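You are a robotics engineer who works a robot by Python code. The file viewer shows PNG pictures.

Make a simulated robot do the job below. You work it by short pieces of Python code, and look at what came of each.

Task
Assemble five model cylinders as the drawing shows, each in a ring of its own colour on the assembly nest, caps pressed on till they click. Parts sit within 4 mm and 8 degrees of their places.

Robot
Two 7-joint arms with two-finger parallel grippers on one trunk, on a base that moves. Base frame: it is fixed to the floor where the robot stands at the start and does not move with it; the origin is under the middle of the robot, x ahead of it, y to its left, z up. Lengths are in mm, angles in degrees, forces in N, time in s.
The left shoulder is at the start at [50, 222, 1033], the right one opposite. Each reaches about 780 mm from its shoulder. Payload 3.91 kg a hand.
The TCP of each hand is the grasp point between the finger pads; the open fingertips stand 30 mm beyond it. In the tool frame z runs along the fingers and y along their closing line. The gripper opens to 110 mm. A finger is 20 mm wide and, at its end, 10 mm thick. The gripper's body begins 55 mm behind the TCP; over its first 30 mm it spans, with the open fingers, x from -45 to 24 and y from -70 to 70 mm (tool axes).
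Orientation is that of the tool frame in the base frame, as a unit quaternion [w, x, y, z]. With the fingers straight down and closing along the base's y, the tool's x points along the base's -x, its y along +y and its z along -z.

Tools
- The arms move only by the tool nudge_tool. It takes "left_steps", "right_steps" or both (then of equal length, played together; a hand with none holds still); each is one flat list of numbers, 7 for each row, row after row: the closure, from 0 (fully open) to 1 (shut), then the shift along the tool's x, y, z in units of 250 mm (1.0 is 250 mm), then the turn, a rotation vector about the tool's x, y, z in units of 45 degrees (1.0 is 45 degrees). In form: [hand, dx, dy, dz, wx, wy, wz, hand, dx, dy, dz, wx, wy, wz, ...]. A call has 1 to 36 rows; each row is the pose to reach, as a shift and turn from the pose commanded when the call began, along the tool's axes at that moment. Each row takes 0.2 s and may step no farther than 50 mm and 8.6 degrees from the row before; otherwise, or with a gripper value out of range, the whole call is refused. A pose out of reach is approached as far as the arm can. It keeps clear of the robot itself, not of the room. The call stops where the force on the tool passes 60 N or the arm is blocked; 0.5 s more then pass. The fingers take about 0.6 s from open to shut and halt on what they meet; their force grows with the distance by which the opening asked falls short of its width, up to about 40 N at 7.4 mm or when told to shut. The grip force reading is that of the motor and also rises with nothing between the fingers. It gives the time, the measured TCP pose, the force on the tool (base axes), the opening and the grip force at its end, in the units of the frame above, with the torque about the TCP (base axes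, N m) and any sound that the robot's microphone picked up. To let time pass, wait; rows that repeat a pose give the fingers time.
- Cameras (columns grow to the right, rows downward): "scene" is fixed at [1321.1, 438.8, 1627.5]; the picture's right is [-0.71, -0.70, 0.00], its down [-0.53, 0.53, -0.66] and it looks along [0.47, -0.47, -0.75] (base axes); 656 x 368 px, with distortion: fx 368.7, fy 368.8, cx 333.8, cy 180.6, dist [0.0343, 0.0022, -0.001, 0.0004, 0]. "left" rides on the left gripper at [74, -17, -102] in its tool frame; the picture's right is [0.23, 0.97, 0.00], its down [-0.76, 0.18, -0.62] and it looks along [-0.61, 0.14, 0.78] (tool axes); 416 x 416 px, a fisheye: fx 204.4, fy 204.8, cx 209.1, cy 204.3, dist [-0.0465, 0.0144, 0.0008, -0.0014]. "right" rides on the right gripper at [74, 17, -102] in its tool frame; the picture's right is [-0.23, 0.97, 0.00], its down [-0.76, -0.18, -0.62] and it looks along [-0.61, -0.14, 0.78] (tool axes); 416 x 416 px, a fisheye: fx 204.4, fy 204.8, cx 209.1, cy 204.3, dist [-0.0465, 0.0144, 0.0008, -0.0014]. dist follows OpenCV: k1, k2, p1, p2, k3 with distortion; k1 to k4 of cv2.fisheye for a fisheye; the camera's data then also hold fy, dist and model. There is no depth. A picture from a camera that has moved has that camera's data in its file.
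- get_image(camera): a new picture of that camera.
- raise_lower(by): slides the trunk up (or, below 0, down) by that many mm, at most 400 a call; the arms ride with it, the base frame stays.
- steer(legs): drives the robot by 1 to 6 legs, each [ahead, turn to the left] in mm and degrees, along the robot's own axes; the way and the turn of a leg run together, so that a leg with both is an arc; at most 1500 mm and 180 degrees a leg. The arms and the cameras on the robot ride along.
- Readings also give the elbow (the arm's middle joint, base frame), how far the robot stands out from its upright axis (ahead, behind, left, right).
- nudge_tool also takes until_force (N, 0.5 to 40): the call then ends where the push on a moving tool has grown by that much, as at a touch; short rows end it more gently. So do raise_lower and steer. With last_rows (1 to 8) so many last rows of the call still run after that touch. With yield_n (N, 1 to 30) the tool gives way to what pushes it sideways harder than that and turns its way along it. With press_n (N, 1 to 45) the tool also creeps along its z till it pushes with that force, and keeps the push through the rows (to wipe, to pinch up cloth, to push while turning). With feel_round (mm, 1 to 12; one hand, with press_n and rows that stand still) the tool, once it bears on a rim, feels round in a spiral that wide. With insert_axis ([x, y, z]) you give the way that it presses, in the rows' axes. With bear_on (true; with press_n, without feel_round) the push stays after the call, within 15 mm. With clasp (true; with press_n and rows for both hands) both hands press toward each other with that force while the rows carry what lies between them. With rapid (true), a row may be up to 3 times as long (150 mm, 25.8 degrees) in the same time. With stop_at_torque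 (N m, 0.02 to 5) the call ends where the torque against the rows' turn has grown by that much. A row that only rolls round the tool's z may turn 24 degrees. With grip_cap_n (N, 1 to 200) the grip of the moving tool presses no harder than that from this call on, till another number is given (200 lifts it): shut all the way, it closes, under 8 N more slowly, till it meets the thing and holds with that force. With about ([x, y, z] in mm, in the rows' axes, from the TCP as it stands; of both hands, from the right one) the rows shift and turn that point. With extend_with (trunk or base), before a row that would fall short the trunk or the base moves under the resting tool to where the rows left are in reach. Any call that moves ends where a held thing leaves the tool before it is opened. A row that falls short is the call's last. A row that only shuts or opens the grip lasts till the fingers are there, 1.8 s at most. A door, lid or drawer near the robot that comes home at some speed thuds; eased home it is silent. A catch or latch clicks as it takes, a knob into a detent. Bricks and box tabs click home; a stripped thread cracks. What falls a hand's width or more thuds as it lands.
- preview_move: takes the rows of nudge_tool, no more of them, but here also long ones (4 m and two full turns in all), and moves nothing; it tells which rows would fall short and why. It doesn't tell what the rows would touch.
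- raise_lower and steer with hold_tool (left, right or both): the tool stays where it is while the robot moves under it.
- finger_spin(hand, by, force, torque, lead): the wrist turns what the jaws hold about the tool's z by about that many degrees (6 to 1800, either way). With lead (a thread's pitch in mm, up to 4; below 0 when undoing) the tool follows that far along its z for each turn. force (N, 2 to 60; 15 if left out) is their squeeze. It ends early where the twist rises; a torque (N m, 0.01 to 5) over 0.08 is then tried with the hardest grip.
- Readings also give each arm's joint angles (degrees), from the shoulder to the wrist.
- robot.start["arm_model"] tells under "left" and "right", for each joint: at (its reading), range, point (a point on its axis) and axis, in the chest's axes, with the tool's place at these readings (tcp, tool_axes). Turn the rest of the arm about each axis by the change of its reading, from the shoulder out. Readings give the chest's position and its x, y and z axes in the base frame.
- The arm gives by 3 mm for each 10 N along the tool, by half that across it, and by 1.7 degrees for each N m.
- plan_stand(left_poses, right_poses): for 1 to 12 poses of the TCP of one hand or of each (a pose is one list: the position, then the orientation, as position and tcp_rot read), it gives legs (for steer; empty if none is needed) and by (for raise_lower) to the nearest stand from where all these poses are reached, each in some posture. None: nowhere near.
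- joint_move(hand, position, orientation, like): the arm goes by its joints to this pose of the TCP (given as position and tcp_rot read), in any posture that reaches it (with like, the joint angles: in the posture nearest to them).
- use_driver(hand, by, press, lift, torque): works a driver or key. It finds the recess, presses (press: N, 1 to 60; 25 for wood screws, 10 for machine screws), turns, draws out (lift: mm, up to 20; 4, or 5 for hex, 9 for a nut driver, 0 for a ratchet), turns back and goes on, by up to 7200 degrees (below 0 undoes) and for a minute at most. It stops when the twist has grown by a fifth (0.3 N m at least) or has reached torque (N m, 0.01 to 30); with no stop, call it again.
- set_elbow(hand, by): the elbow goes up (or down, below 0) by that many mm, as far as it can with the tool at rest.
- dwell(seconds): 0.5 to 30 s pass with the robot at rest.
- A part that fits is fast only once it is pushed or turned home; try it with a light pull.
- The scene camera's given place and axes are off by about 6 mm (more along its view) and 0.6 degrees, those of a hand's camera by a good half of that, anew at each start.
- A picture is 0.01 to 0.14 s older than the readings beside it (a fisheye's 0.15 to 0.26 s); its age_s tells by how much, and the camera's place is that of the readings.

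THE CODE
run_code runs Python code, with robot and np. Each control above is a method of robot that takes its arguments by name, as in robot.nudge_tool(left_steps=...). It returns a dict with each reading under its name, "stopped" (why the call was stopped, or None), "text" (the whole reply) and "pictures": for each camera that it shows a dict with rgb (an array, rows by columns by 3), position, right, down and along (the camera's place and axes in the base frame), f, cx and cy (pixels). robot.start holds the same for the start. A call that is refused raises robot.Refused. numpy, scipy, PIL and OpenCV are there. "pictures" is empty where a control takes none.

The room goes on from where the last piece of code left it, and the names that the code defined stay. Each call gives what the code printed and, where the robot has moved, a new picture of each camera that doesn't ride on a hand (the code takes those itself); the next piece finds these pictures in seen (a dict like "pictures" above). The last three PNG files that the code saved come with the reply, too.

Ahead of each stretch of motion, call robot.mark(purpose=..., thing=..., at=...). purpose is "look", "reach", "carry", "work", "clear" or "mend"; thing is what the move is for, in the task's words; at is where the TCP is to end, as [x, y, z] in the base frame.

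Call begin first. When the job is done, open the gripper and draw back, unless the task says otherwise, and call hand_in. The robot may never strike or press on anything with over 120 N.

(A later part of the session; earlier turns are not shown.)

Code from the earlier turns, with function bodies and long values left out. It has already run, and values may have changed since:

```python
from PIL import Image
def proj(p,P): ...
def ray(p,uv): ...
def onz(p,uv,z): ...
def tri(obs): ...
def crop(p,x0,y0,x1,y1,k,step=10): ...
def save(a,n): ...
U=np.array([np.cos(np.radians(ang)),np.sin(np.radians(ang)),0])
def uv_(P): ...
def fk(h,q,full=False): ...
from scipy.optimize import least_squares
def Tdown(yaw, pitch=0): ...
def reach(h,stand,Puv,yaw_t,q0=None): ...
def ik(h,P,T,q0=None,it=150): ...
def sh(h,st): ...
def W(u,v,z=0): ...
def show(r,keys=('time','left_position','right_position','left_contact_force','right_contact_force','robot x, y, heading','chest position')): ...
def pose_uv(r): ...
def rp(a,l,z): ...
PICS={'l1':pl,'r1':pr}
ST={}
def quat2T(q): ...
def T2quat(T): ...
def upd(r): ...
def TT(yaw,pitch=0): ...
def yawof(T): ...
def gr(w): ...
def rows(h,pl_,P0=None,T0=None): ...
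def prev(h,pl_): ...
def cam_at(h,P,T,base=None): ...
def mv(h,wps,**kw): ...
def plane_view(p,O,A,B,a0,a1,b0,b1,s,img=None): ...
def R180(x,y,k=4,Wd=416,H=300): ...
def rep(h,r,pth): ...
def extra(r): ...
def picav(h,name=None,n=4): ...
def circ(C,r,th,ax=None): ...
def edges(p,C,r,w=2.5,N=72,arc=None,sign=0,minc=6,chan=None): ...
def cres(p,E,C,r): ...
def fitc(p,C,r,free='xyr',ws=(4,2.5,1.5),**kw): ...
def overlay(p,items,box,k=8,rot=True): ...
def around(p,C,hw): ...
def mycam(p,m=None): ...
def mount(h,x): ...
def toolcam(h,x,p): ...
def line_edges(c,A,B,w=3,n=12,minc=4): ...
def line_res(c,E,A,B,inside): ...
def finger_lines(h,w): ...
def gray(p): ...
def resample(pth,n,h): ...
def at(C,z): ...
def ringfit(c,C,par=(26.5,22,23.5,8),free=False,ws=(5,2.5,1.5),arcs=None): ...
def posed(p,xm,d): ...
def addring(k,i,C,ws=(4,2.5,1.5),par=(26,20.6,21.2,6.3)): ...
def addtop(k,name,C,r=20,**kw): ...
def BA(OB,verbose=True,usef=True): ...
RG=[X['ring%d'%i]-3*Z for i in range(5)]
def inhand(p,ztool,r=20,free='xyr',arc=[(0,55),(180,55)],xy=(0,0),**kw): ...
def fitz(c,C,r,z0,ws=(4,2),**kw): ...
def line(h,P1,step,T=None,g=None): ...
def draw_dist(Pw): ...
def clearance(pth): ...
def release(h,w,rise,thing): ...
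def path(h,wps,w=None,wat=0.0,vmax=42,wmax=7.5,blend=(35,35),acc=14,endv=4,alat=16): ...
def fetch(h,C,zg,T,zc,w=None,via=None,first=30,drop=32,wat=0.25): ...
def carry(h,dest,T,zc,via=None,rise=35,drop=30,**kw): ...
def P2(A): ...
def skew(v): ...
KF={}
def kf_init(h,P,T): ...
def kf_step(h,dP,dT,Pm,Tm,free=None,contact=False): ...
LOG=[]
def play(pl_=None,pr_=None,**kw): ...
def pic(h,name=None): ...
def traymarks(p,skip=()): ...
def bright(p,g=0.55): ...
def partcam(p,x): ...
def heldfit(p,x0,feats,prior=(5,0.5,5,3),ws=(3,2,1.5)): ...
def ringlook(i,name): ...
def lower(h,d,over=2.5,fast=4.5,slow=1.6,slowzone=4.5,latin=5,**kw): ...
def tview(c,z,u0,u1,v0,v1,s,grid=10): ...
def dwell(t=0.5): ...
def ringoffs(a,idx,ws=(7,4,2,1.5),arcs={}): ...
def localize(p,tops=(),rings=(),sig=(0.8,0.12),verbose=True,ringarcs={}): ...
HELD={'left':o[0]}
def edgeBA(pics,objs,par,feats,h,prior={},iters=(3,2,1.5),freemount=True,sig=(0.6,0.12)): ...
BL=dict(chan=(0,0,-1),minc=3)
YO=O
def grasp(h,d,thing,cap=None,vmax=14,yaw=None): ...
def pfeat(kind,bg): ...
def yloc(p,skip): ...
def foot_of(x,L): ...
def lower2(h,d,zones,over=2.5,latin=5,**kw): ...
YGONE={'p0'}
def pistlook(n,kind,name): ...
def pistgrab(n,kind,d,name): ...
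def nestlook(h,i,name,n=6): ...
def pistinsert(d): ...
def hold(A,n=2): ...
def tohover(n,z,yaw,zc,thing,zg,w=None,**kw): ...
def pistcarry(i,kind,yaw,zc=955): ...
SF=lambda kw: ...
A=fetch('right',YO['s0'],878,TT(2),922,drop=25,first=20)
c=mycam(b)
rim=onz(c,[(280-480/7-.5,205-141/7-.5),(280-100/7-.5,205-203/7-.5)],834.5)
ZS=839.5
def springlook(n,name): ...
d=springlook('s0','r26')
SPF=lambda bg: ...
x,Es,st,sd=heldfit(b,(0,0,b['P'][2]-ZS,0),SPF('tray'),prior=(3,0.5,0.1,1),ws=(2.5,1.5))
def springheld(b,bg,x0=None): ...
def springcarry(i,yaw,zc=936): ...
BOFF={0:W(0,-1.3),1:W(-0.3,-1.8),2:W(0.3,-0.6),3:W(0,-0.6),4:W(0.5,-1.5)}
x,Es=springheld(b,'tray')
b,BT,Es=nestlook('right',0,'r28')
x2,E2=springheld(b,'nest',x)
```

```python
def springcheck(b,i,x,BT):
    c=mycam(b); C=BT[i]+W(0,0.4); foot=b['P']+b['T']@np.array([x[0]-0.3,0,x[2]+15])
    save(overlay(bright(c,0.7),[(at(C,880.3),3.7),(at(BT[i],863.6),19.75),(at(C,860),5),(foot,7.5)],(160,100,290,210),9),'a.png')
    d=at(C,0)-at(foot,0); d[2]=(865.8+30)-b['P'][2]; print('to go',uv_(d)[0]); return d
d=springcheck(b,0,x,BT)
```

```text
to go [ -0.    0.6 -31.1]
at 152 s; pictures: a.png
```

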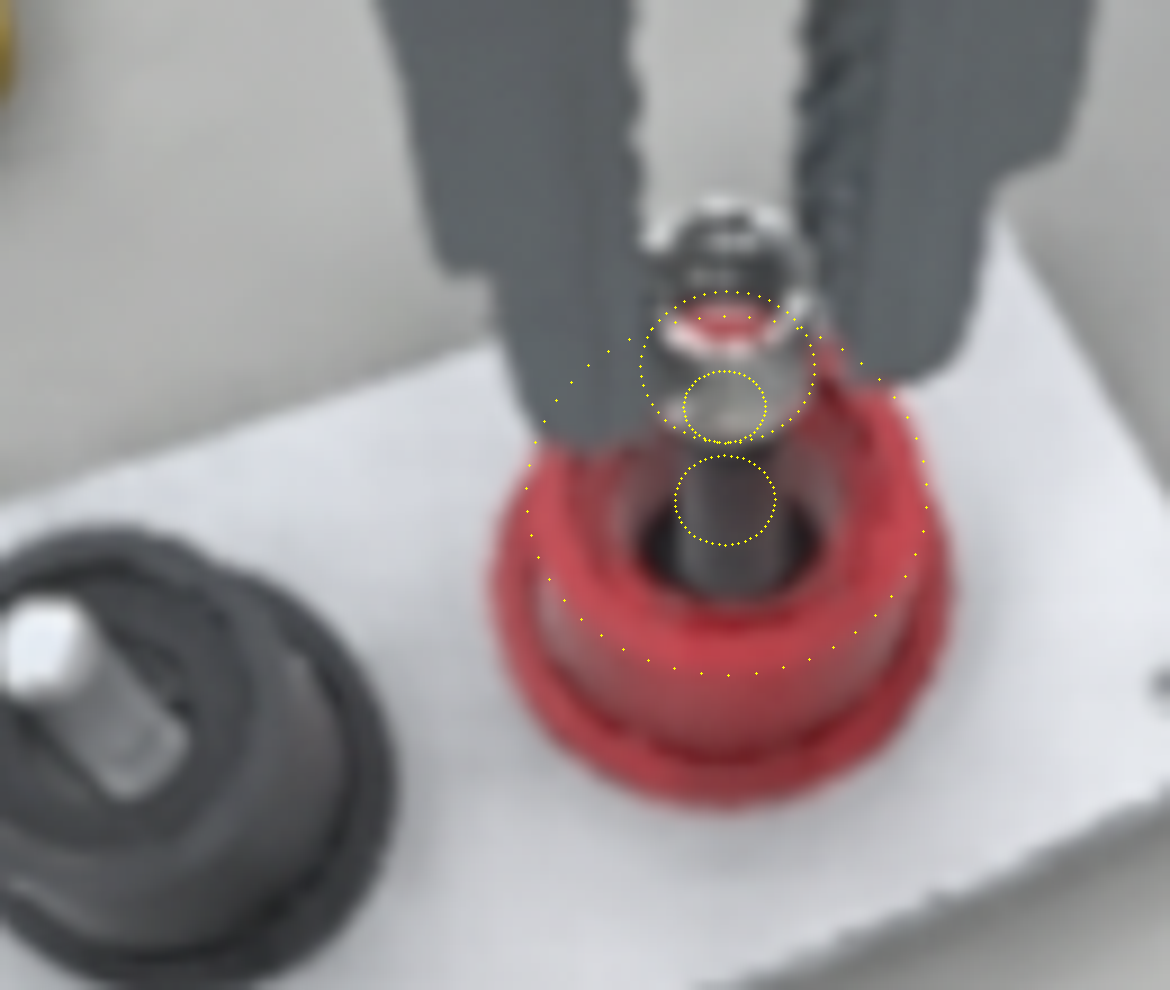

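```python
def springlower(d):
    dz=-d[2]; z0=ST['right']['P'][2]
    r=lower2('right',d,[(5,4),(13,2.2),(dz-4,4.8),(dz,2.2)],until_force=3.5,latin=4); went=z0-ST['right']['P'][2]; print('went',went,'expected',dz)
    return abs(went-dz)<2
ok=springlower(d+W(0.35,0))
b=picav('right','r29',n=6); save(overlay(bright(b,0.7),[],(160,100,290,210),9),'a.png')
```

```text
right rows 11 at [1988.3  459.4  895.1] est [1988.3  458.8  895.4] err [ 0.1  0.7 -0.5] aerr [ 0.1 -0.   0.1] F [ 0.1  0.4 -0.2] w 14.2 gf 11.1 t 154.4 elbow [2269.  418. 1137.]
went 31.238868561770346 expected 31.052126613998325
at 154 s; pictures: scene, a.png
```

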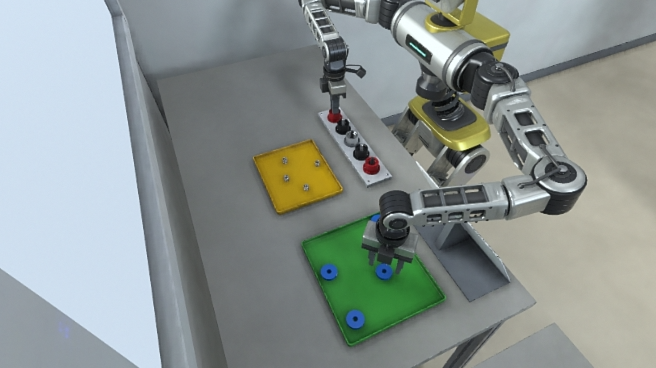

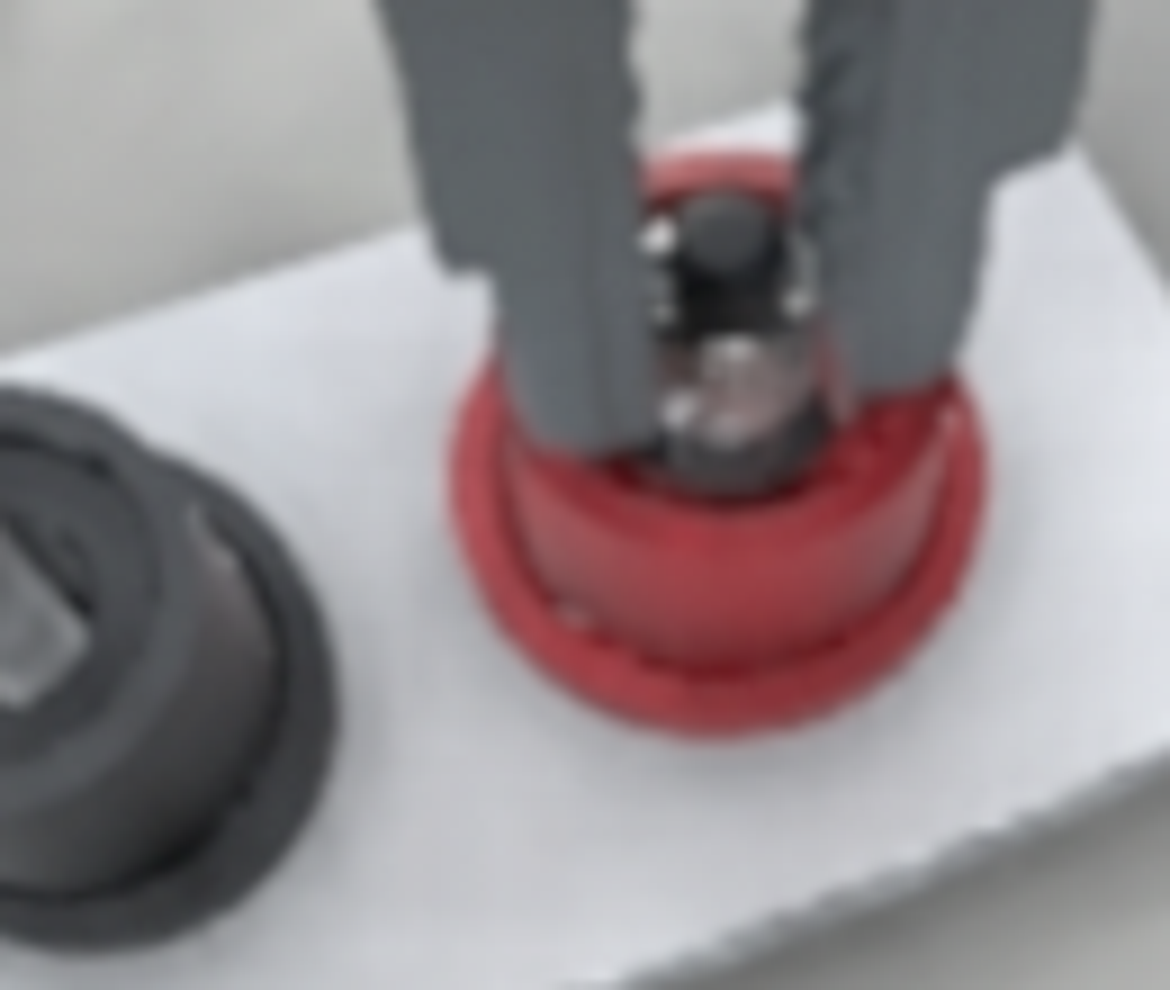

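```python
release('right',26,21,'spring')
b=picav('right','r30',n=6); save(overlay(bright(b,0.7),[],(160,100,290,210),9),'a.png')
```

```text
right rows 3 at [1987.9  459.2  916.3] est [1988.2  458.9  916.6] err [-0.4  0.4 -0.1] aerr [ 0.1 -0.   0.1] F [-0.2 -0.2 -0.2] w 26.3 gf 0.0 t 155.7 elbow [2273.  414. 1148.]
at 156 s; pictures: scene, a.png
```

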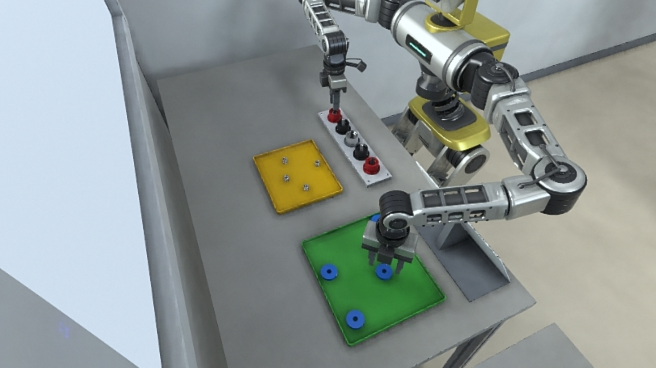

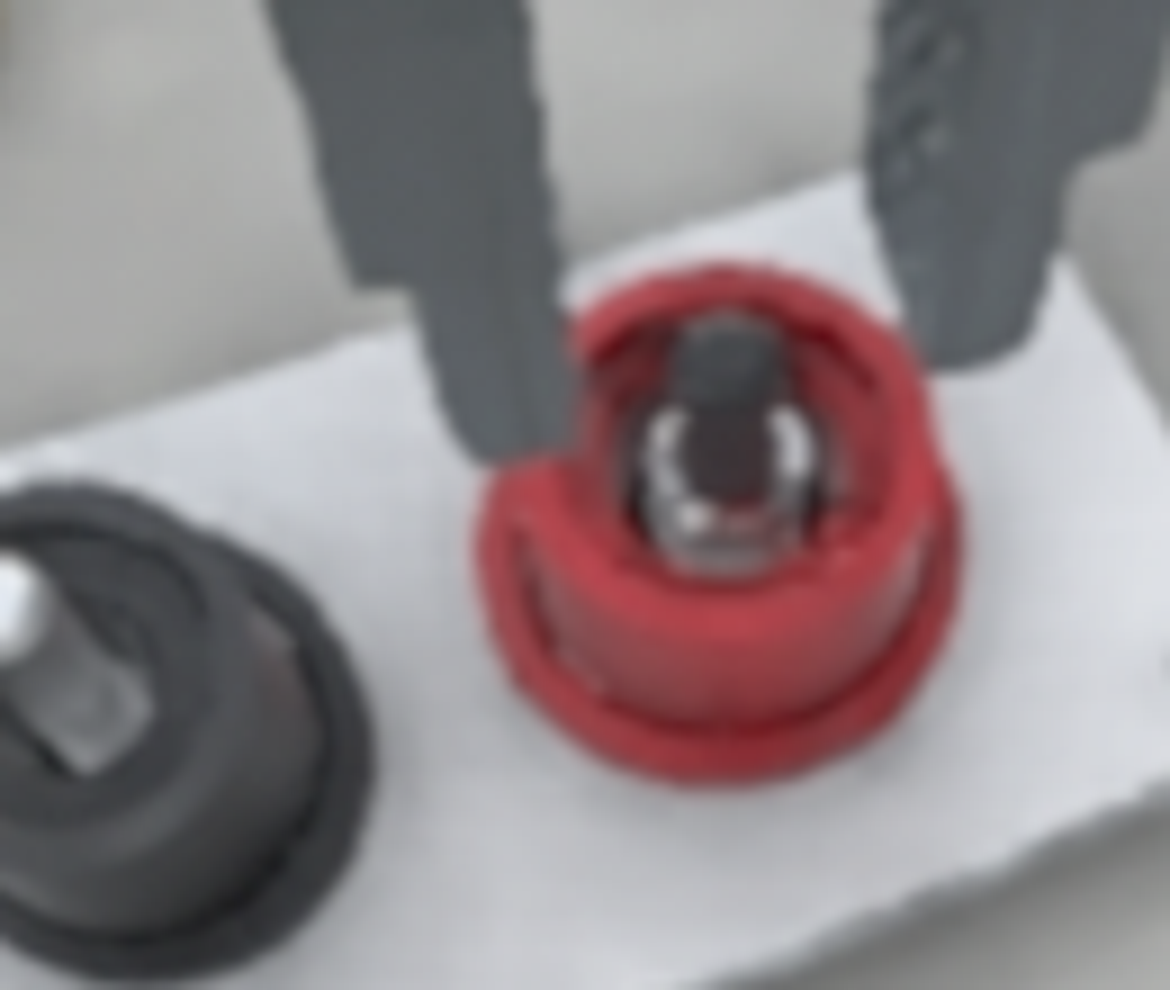

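```python
def springfetch(n,yaw,i,yaw2,k):
    A=fetch('right',YO[n],878,TT(yaw),922,drop=25,first=20); P2(A)
    robot.mark(purpose='reach',thing='spring',at=at(YO[n],862.3).round().tolist())
    play(None,hold(A))
    d=springlook(n,'rs%da'%k); assert np.linalg.norm(d[:2])<3
    r=grasp('right',d,'spring'); assert 12.5<r['right_grip_width']<16
    b=picav('right','rs%db'%k,n=6); x,Es=springheld(b,'tray'); HELD['right']=x; YGONE.add(n)
    save(overlay(bright(b,0.8),Es,(175,130,255,210),7),'c.png')
    springcarry(i,yaw2)
    b,BT,Es=nestlook('right',i,'rs%dc'%k); springheld(b,'nest',x)
    return springcheck(b,i,x,BT)
d=springfetch('s1',92,1,92,1)
```

```text
[[1983, 469, 919], [1972, 490, 921], [1956, 520, 922], [1938, 555, 922], [1920, 589, 922], [1902, 623, 922], [1886, 653, 920], [1875, 674, 913], [1869, 685, 901], [1869, 686, 886], [1869, 686, 878]]
right rows 13 at [1868.1  688.1  877.2] est [1867.4  688.8  876.9] err [-0.8  2.2 -0.8] aerr [0.1 0.1 0. ] F [-0.2  0.2  0. ] w 26.3 gf 0.1 t 158.4 elbow [2098.  524. 1120.]
spring off map [-0.5  0.2  0. ] res [0.15, 0.02, 0.44] [41, 41, 23]
to go [  0.7  -2.3 -14.8]
right rows 4 at [1870.   685.1  862.4] est [1868.3  686.3  861.1] err [ 1.9 -1.4  0.2] aerr [0.1 0.1 0. ] F [-0.1  0.1 -0.5] w 14.2 gf 11.2 t 160.7 elbow [2098.  524. 1111.]
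held [ 0.68  0.19 22.24  0.  ] [(19, 0.18), (37, 0.05)]
[[1868, 686, 873], [1868, 686, 898], [1870, 679, 918], [1875, 657, 931], [1884, 620, 936], [1893, 581, 936], [1902, 542, 936], [1910, 507, 936], [1916, 482, 934], [1920, 465, 931], [1921, 459, 926]]
  !! filter reset
right rows 13 at [1925.8  444.   936.9] est [1925.8  444.   936.9] err [  4.5 -14.7  10.8] aerr [ 0.1  0.1 -0.1] F [ 0.3  0.7 -0.9] w 14.2 gf 11.5 t 163.4 elbow [2213.  474. 1166.]
  loc 4 dP [-0.1  0.4  0. ] dR [ 0.01 -0.03  0.02] res [ 0.   0.1 -0.  -0.1  0.1  0.1 -0.1 -0. ]
  barrel 0 [-0.  -1.1] 64 0.19
  barrel 1 [-0.3 -1.2] 33 0.2
  barrel 2 [ 0.5 -0.5] 63 0.26
  barrel 3 [ 0.5 -0.1] 64 0.23
held [ 0.47 -0.06 22.24  0.  ] [(19, 0.28), (37, 0.09)]
to go [ -4.4  15.3 -41.1]
at 163 s; pictures: scene, b.png, c.png, a.png
```

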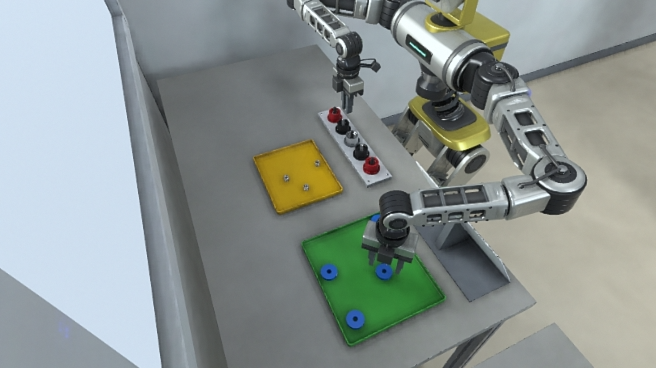

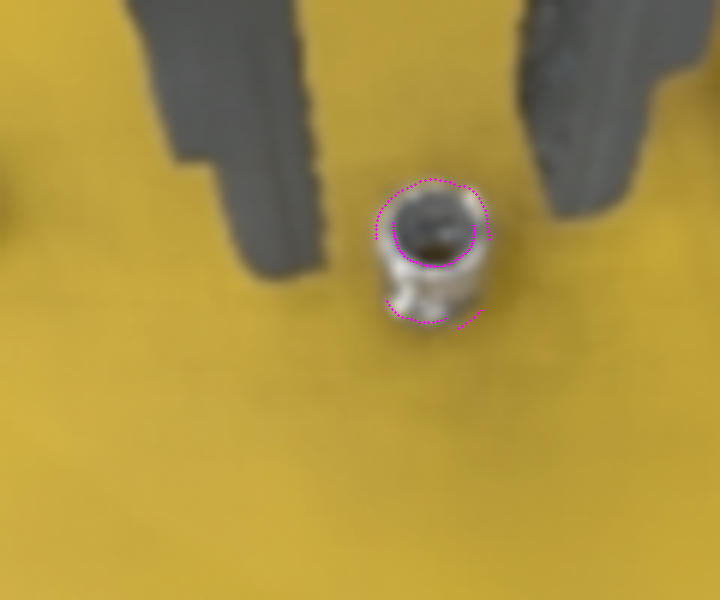

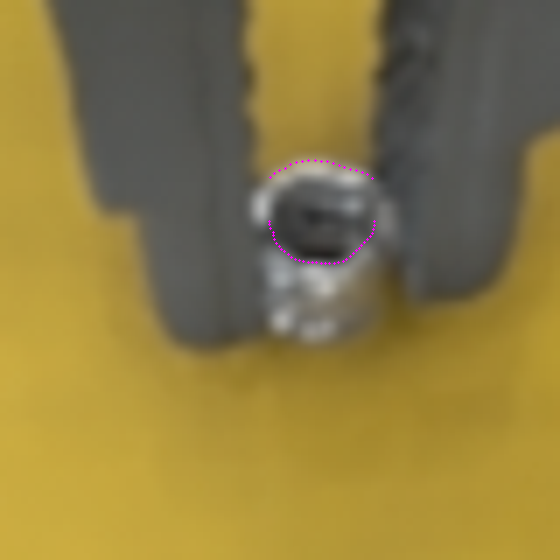

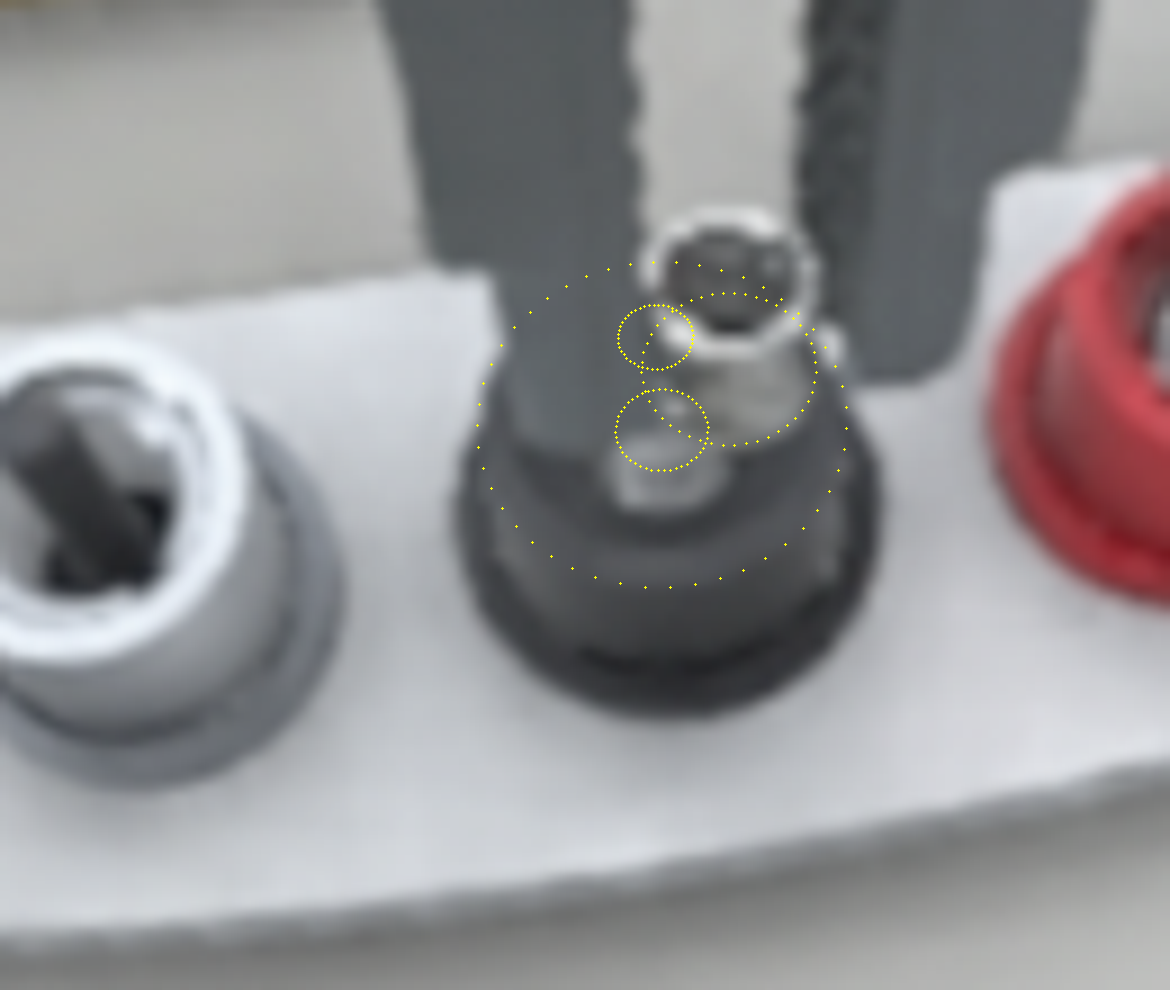

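```python
print([np.abs(KF[h]['T'].T@KF[h]['T']-np.eye(3)).max() for h in KF], np.abs(PICS['rs1b']['T'].T@PICS['rs1b']['T']-np.eye(3)).max())
a_,kw_,_=LOG[-1]; print(np.linalg.norm(np.array(a_['right_steps'][-6:-3])*250), np.linalg.norm([1921.3-1868.3,458.7-686.3,926.1-861.1]))
def ortho_(T): u_,s_,vt=np.linalg.svd(T); return u_@vt
_kf0=kf_step
def kf_step(h,*a,**k):
    y=_kf0(h,*a,**k); KF[h]['T']=ortho_(KF[h]['T']); KF[h]['C']=0.5*(KF[h]['C']+KF[h]['C'].T); return y
for h in KF: KF[h]['T']=ortho_(KF[h]['T']); ST[h]['T']=KF[h]['T']
x=HELD['right']=np.array([0.3,0.1,22.8,0])
tgt=ST['right']['P']+np.array([d[0],d[1],-10.5])
robot.mark(purpose='mend',thing='spring',at=tgt.round().tolist())
play(None,hold(path('right',[(tgt,TT(92))],vmax=12)))
b,BT,Es=nestlook('right',1,'rs1d'); springheld(b,'nest',x); d=springcheck(b,1,x,BT)
```

```text
[np.float64(4.660473562623224e-08), np.float64(4.440892098500626e-16)] 1.1102230246251565e-15
258.3485510894381 242.56083772942407
right rows 4 at [1921.7  459.8  925.7] est [1921.6  459.6  926. ] err [ 0.2  0.5 -0.7] aerr [-0.  0.  0.] F [ 0.2 -0.5  0.5] w 14.2 gf 12.1 t 164.3 elbow [2208.  478. 1158.]
  loc 4 dP [ 0.3 -0.3  0.1] dR [-0.01  0.   -0.1 ] res [-0.   0.  -0.1 -0.2  0.2  0.1 -0.1  0.1]
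  barrel 0 [-0.1 -0.9] 64 0.15
  barrel 1 [-0.5 -1. ] 50 0.26
  barrel 2 [ 0.4 -0.4] 70 0.26
  barrel 3 [ 0.5 -0.2] 63 0.25
held [ 0.22 -0.07 22.8   0.  ] [(19, 0.16), (37, 0.07)]
to go [ -0.9   0.1 -30.2]
at 164 s; pictures: scene, a.png
```

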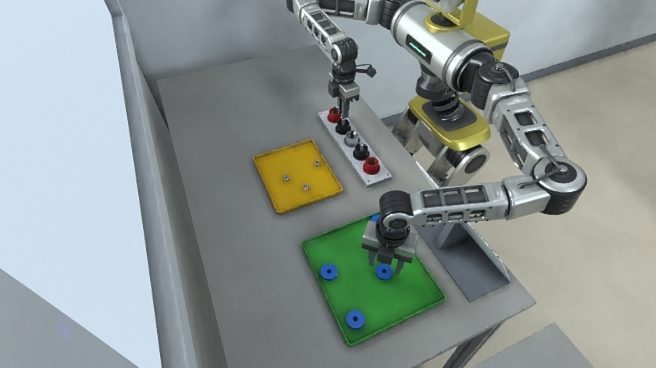

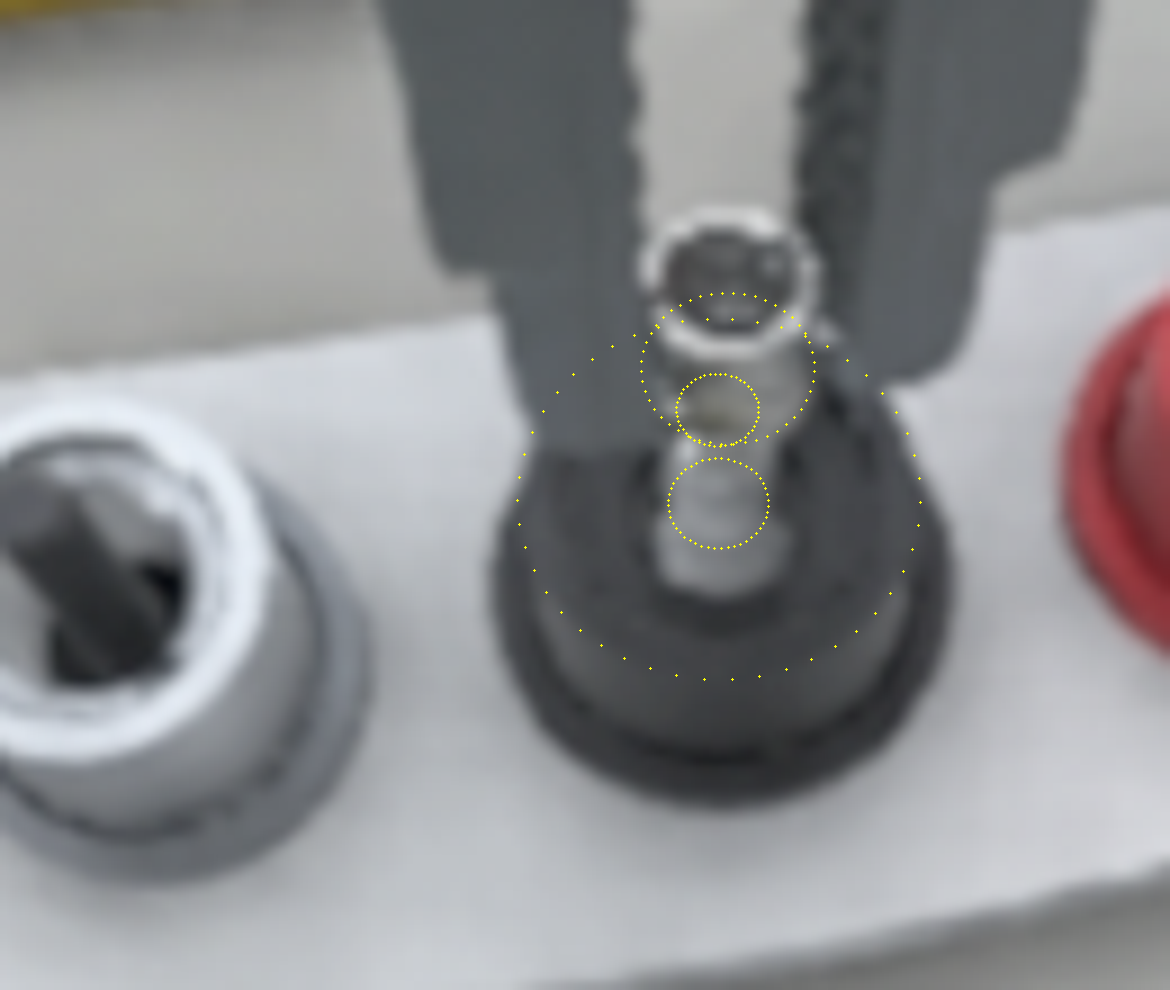

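```python
def springput(d,i,k):
    robot.mark(purpose='carry',thing='spring',at=(ST['right']['P']+d).round().tolist())
    ok=springlower(d); b1=picav('right',n=4); o=[overlay(bright(b1,0.7),[],(165,110,255,210),8)]
    if ok and not ST['r']['stopped']:
        release('right',26,21,'spring'); b2=picav('right','rs%de'%k,n=6); o.append(overlay(bright(b2,0.7),[],(165,110,255,210),8))
    save(np.hstack(o),'d.png'); return ok and len(o)==2
print(springput(d,1,1))
```

```text
right rows 11 at [1920.9  459.4  895. ] est [1920.8  459.6  895.5] err [ 0.2 -0.3 -0.8] aerr [0. 0. 0.] F [-0.4  0.7  0.4] w 14.2 gf 11.9 t 166.9 elbow [2205.  480. 1141.]
went 30.49907221660021 expected 30.218144332143424
right rows 3 at [1921.4  458.9  915.7] est [1920.9  459.4  916.3] err [ 0.7 -0.7 -0.8] aerr [ 0.   0.2 -0.1] F [-0.1 -0.7 -0.3] w 26.2 gf 0.2 t 168.2 elbow [2206.  480. 1152.]
True
at 168 s; pictures: scene, d.png
```

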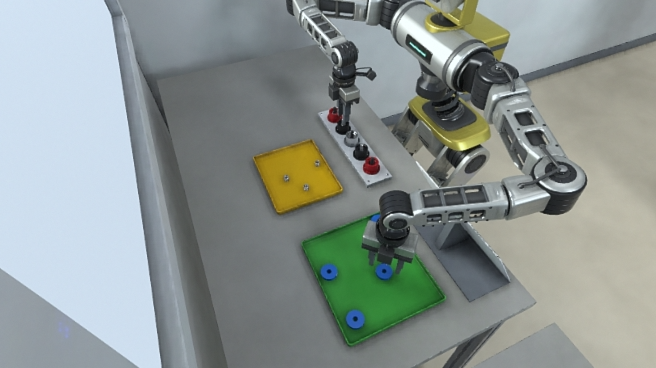

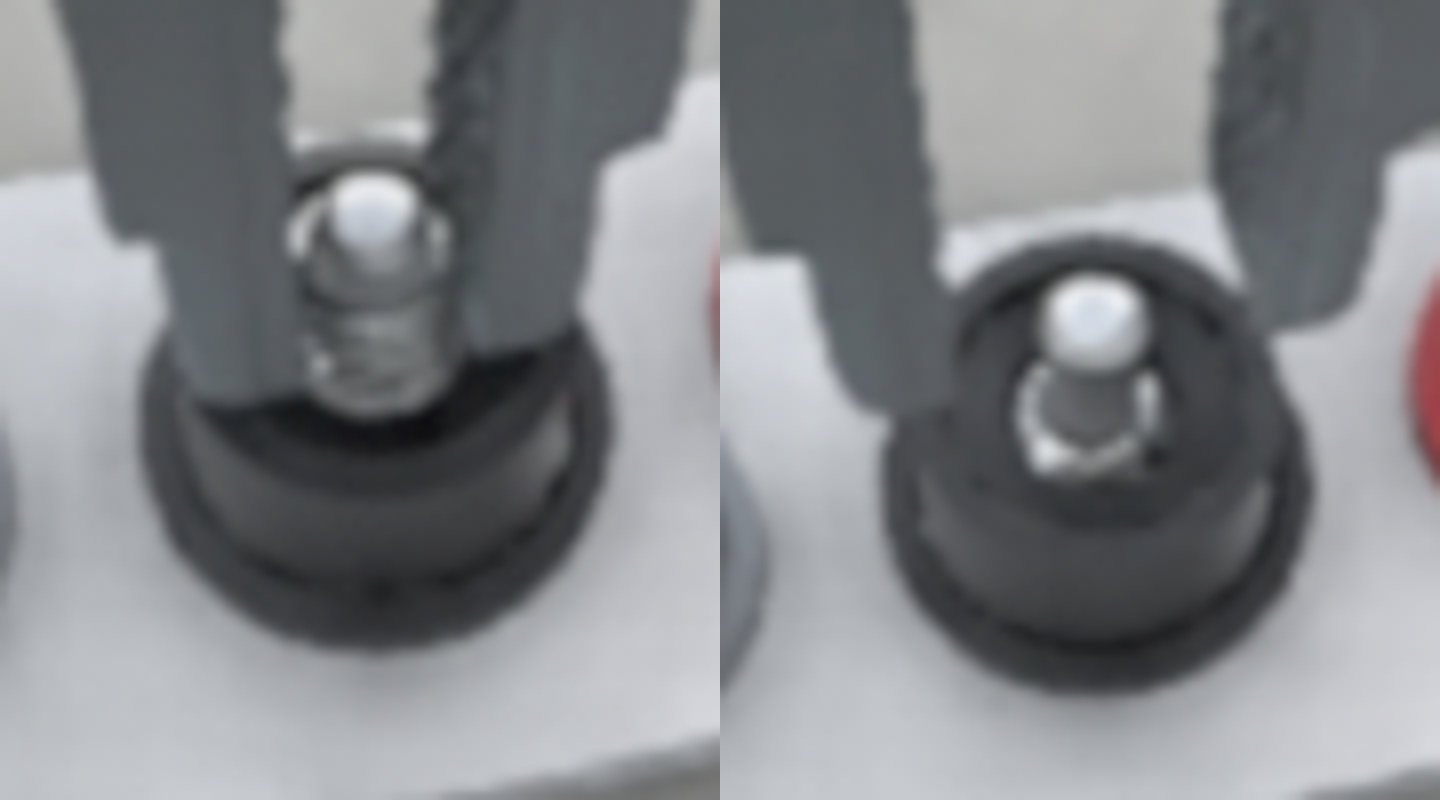

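```python
d=springfetch('s2',98,2,98,2)
```

```text
[[1914, 468, 918], [1900, 486, 921], [1879, 514, 922], [1856, 544, 922], [1836, 570, 919], [1822, 589, 913], [1814, 598, 901], [1814, 599, 886], [1814, 599, 878]]
right rows 11 at [1812.1  597.5  876.2] est [1813.5  598.2  877.4] err [-2.  -1.1 -1.8] aerr [-0.2 -0.1  0. ] F [0.6 1.  0. ] w 26.2 gf 0.1 t 170.6 elbow [2083.  527. 1129.]
spring off map [0.6 0.2 0. ] res [0.39, 0.01, 0.92] [41, 41, 22]
to go [  1.9   0.9 -14.5]
right rows 4 at [1815.4  599.4  862.1] est [1815.5  599.2  862.7] err [ 0.   0.2 -0.8] aerr [-0.1 -0.1 -0.1] F [-0.7  1.   0.9] w 13.4 gf 11.5 t 172.9 elbow [2085.  528. 1118.]
held [ 0.44 -0.1  22.89  0.  ] [(19, -0.01), (37, -0.01)]
[[1816, 599, 874], [1816, 599, 898], [1818, 592, 918], [1823, 572, 931], [1833, 538, 936], [1843, 505, 936], [1850, 481, 934], [1854, 466, 931], [1856, 460, 927]]
right rows 11 at [1856.3  461.   927.3] est [1855.9  460.2  926.9] err [0.5 1.  0.5] aerr [-0.  -0.2  0. ] F [-0.5 -0.4  0.1] w 13.4 gf 11.3 t 175.3 elbow [2138.  512. 1160.]
  loc 5 dP [0.1 0.1 0. ] dR [-0.   -0.03  0.03] res [ 0.   0.1 -0.  -0.1  0.1  0.1 -0.1 -0.1  0.   0. ]
  barrel 0 [-0.6 -0.6] 71 0.24
  barrel 1 [-0.9 -1. ] 62 0.22
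  barrel 2 [ 0.2 -0.1] 49 0.3
  barrel 3 [ 0.4 -0.1] 64 0.2
  barrel 4 [ 1.3 -1.2] 68 0.16
held [ 0.4  -0.03 22.89 -0.  ] [(18, -0.08), (21, -0.13)]
to go [ -0.5   0.3 -31.3]
at 175 s; pictures: scene, b.png, c.png, a.png
```

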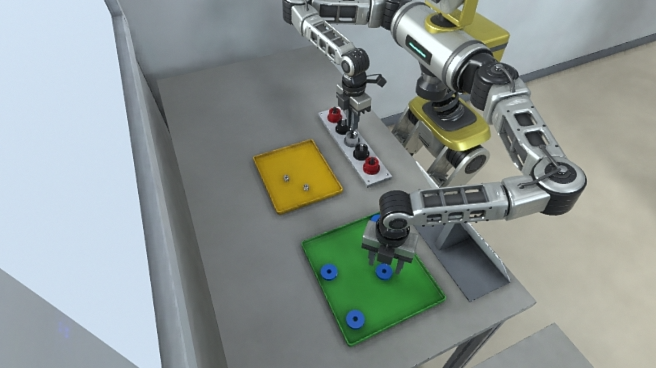

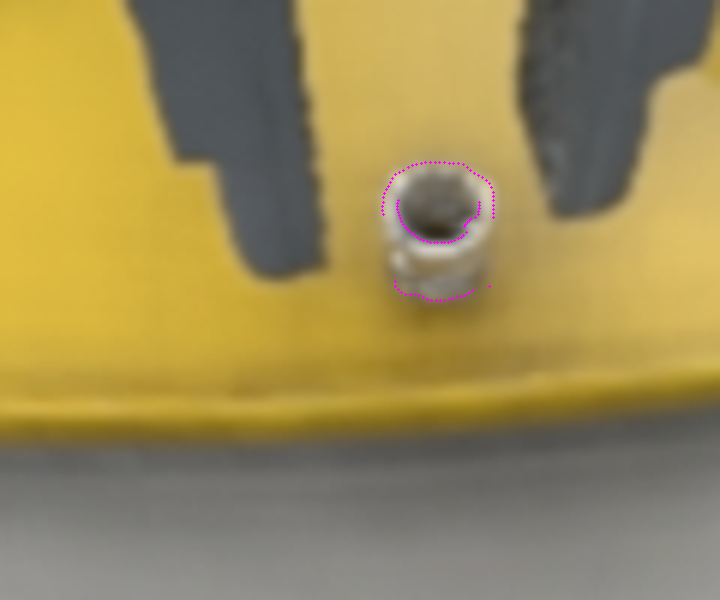

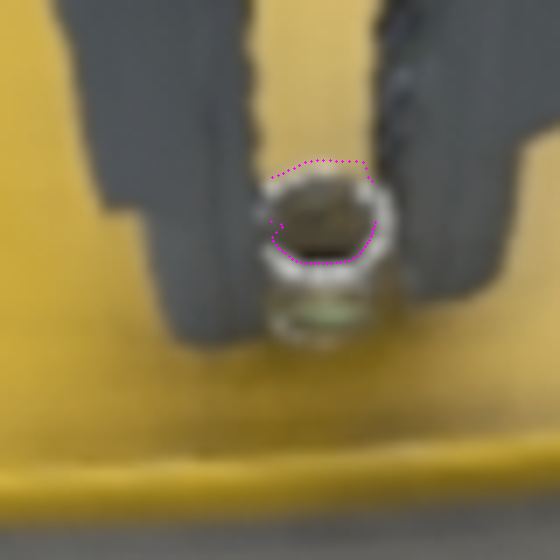

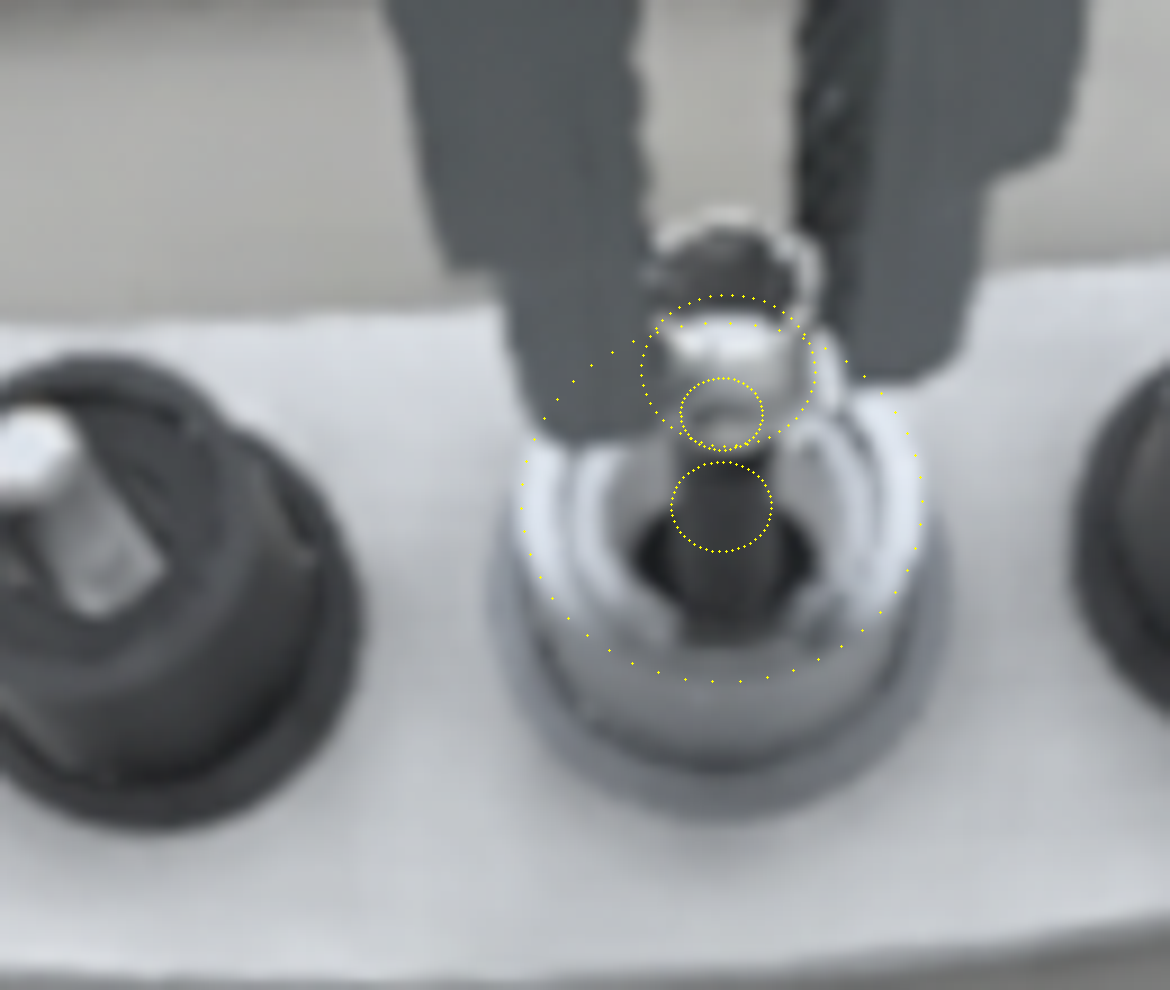

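```python
assert springput(d+W(0.15,0),2,2)
d=springfetch('s4',105,3,103,3)
os_=np.array(Image.open('d.png')); save(os_,'d.png')
```

```text
right rows 11 at [1856.   460.4  895.7] est [1855.6  460.5  895.6] err [ 0.5 -0.1  0.1] aerr [-0.1 -0.1  0. ] F [ 0.2 -0.  -0.2] w 13.4 gf 11.8 t 177.9 elbow [2133.  515. 1141.]
went 31.269242757573807 expected 31.287325482094616
right rows 3 at [1854.9  460.   917.2] est [1855.5  460.4  916.7] err [-0.7 -0.5  0.6] aerr [-0.1 -0.   0.1] F [ 0.3  0.1 -0.1] w 25.8 gf 0.1 t 179.1 elbow [2131.  515. 1154.]
[[1853, 471, 919], [1848, 494, 921], [1839, 528, 922], [1830, 565, 922], [1822, 603, 922], [1813, 640, 922], [1805, 672, 919], [1799, 696, 913], [1797, 707, 901], [1796, 708, 886], [1796, 708, 878]]
right rows 13 at [1795.4  708.5  878.2] est [1796.2  708.1  878. ] err [-1.   0.4  0.2] aerr [-0.2  0.2 -0.1] F [0.4 0.7 0.2] w 25.8 gf 0.1 t 181.8 elbow [2021.  529. 1118.]
spring off map [ 0.9 -1.2  0. ] res [0.04, -0.1, 0.53] [41, 41, 4]
to go [  1.5  -1.4 -15.8]
right rows 4 at [1798.2  707.3  862.4] est [1797.8  706.7  862.2] err [0.5 0.7 0.2] aerr [-0.1  0.1 -0.1] F [ 0.7 -0.8 -0.5] w 14.3 gf 11.7 t 183.9 elbow [2023.  529. 1107.]
held [ 0.03  0.18 22.8  -0.  ] [(19, -0.12), (35, -0.12)]
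[[1798, 707, 875], [1798, 706, 900], [1798, 697, 920], [1797, 672, 932], [1795, 632, 936], [1794, 591, 936], [1792, 550, 936], [1791, 512, 936], [1790, 485, 934], [1790, 467, 931], [1790, 460, 927]]
right rows 13 at [1790.1  459.   927.1] est [1789.7  459.9  926.7] err [ 0.6 -1.1  0.4] aerr [0.1 0.1 0.3] F [ 0.7 -0.1  1. ] w 14.3 gf 11.6 t 186.7 elbow [2067.  528. 1163.]
  loc 4 dP [0.3 0.5 0.3] dR [ 0.03  0.02 -0.13] res [ 0.  -0.1 -0.1  0.1  0.1 -0.1 -0.   0.2]
  barrel 1 [-0.9 -1. ] 63 0.26
  barrel 2 [-0.2 -0.3] 66 0.2
  barrel 3 [-0.1 -0.5] 42 0.28
  barrel 4 [ 1.  -1.5] 65 0.13
held [ 0.28  0.11 22.8   0.  ] [(19, 1.22), (37, 0.15)]
to go [ -0.7   0.7 -31.4]
at 187 s; pictures: scene, c.png, a.png, d.png
```

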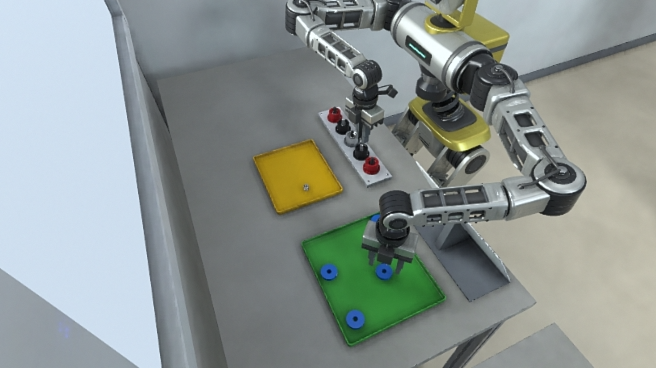

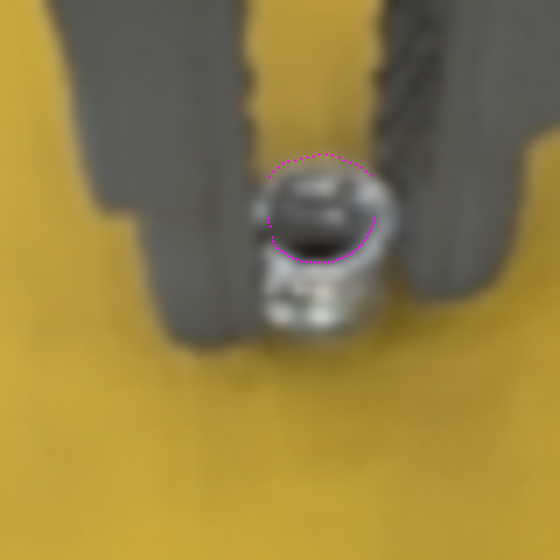

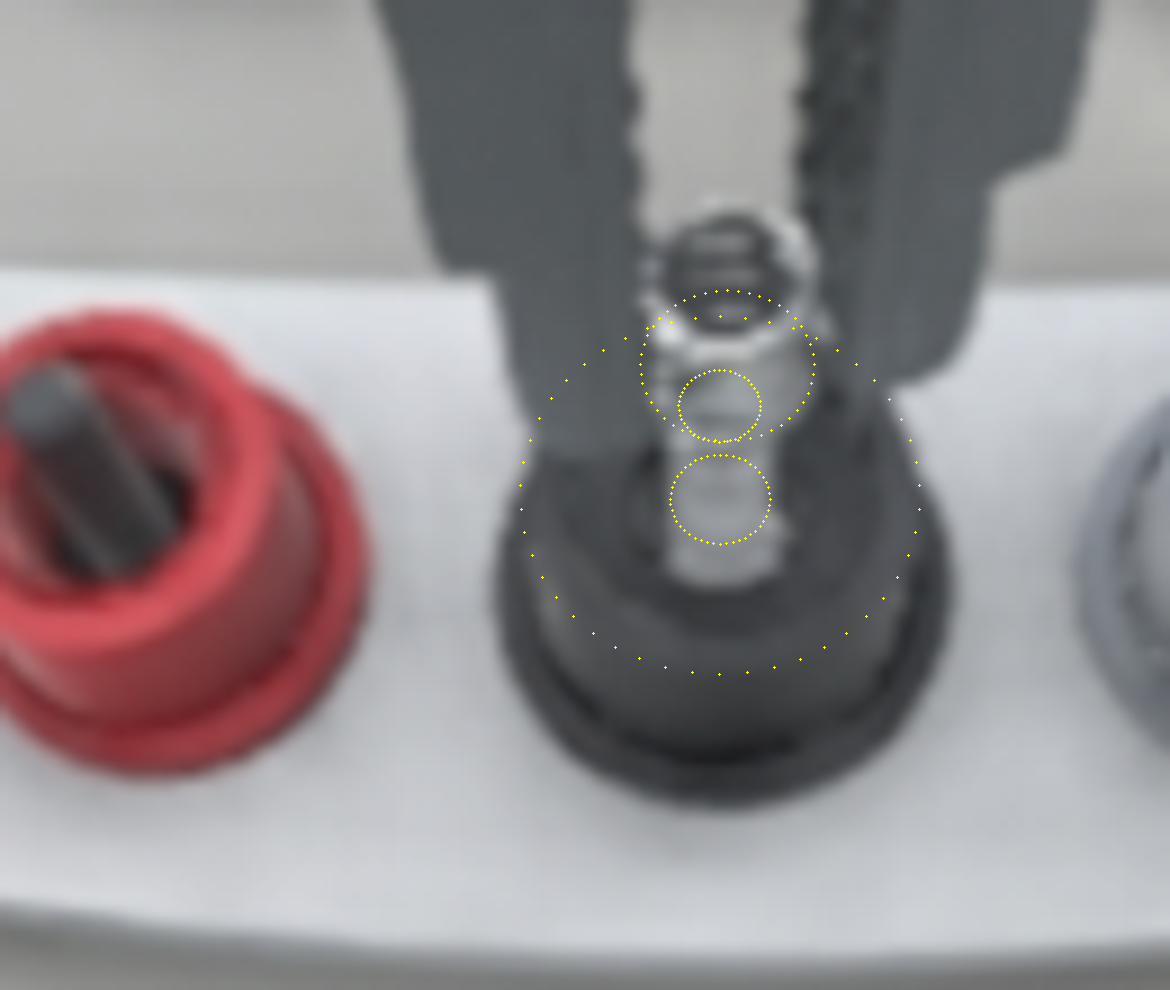

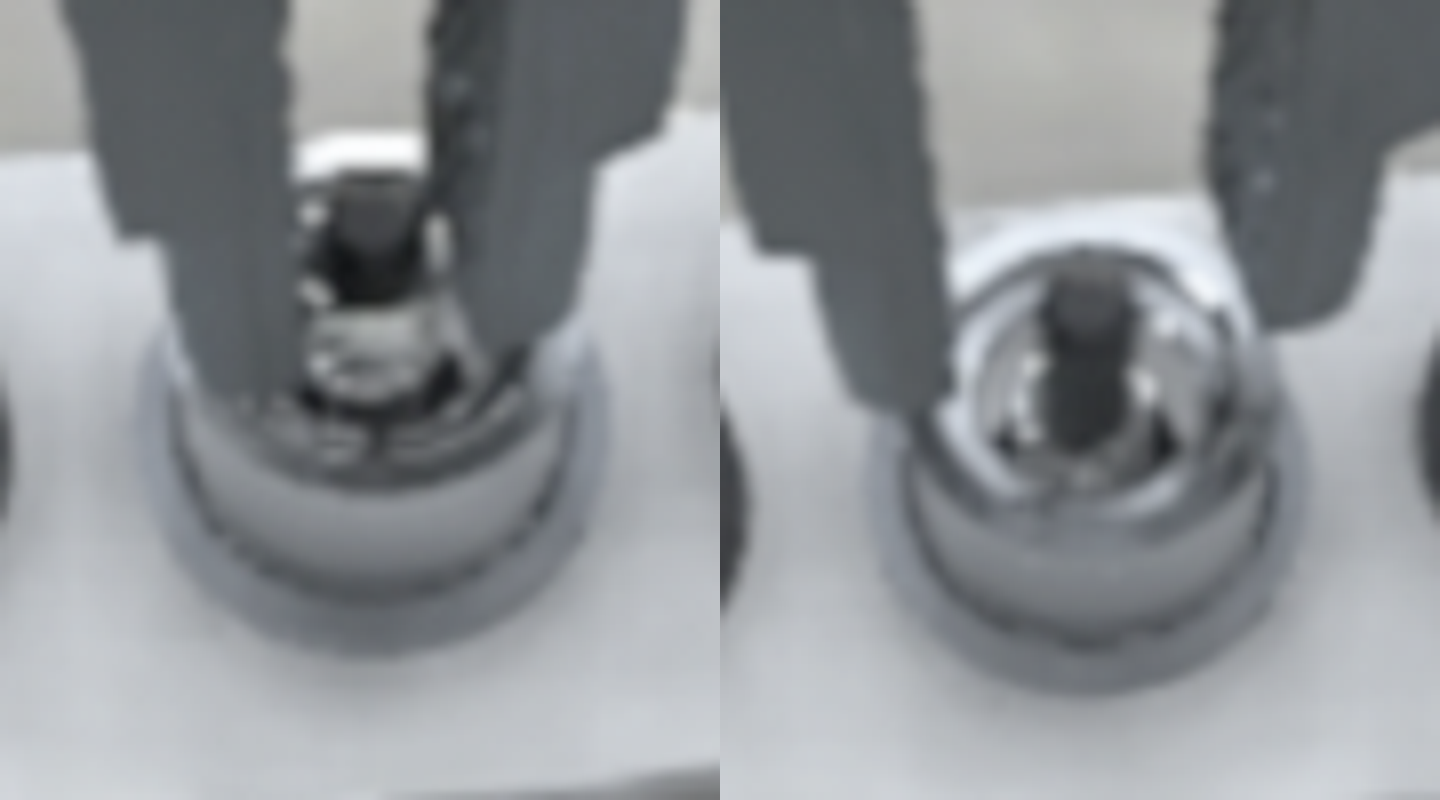

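```python
assert springput(d+W(0.15,0),3,3)
d=springfetch('s3',108,4,106,4)
os_=np.array(Image.open('d.png')); save(os_,'d.png')
```

```text
right rows 11 at [1788.9  461.3  895.5] est [1789.1  460.7  895.4] err [-0.2  0.7  0.1] aerr [ 0.2 -0.   0.3] F [-0.3  0.4 -0.4] w 14.3 gf 11.7 t 189.2 elbow [2062.  531. 1145.]
went 31.373519271010423 expected 31.377376185597313
right rows 3 at [1789.2  461.   916.3] est [1789.1  460.7  916.4] err [ 0.1  0.3 -0.1] aerr [ 0.1 -0.   0.2] F [ 0.1 -0.5 -0.2] w 26.3 gf 0.1 t 190.5 elbow [2065.  530. 1156.]
[[1786, 472, 918], [1781, 494, 921], [1773, 527, 922], [1763, 564, 922], [1754, 601, 922], [1746, 633, 919], [1741, 656, 913], [1738, 667, 901], [1738, 667, 886], [1738, 667, 878]]
right rows 12 at [1737.4  667.3  878.1] est [1737.6  667.4  878. ] err [-0.3 -0.   0.1] aerr [ 0.   0.2 -0.1] F [-0.1  0.3 -0.6] w 26.3 gf 0.1 t 193.0 elbow [1987.  526. 1118.]
spring off map [ 2.1 -0.5  0. ] res [0.28, 0.1, 0.28] [41, 38, 23]
to go [  2.3  -0.4 -15.8]
right rows 4 at [1739.4  666.7  861. ] est [1739.9  666.9  862.1] err [-0.5 -0.2 -1.3] aerr [ 0.   0.1 -0.1] F [-0.5 -0.5 -0.6] w 14.2 gf 11.1 t 195.1 elbow [1985.  524. 1104.]
held [ 1.01  0.29 22.05  0.  ] [(19, 0.08), (37, 0.02)]
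[[1740, 667, 875], [1740, 667, 900], [1739, 657, 920], [1737, 632, 933], [1734, 592, 936], [1731, 550, 936], [1728, 513, 936], [1726, 485, 934], [1724, 467, 931], [1724, 461, 926]]
right rows 12 at [1723.3  460.6  926. ] est [1723.7  460.6  925.9] err [-0.4  0.   0. ] aerr [-0.2 -0.3  0.2] F [-0.1  1.  -0.3] w 14.3 gf 11.9 t 197.6 elbow [2001.  530. 1160.]
  loc 3 dP [-0.   0.4  0.4] dR [-0.   -0.06  0.05] res [-0.2  0.2  0.2 -0.1 -0.  -0. ]
  barrel 2 [ 0.  -0.1] 52 0.23
  barrel 3 [-0.4  0. ] 61 0.22
  barrel 4 [ 0.3 -1.3] 49 0.21
held [ 0.71 -0.03 22.05  0.  ] [(19, 0.17), (37, 0.07)]
to go [ -0.1   0.3 -30.6]
at 198 s; pictures: scene, c.png, a.png, d.png
```

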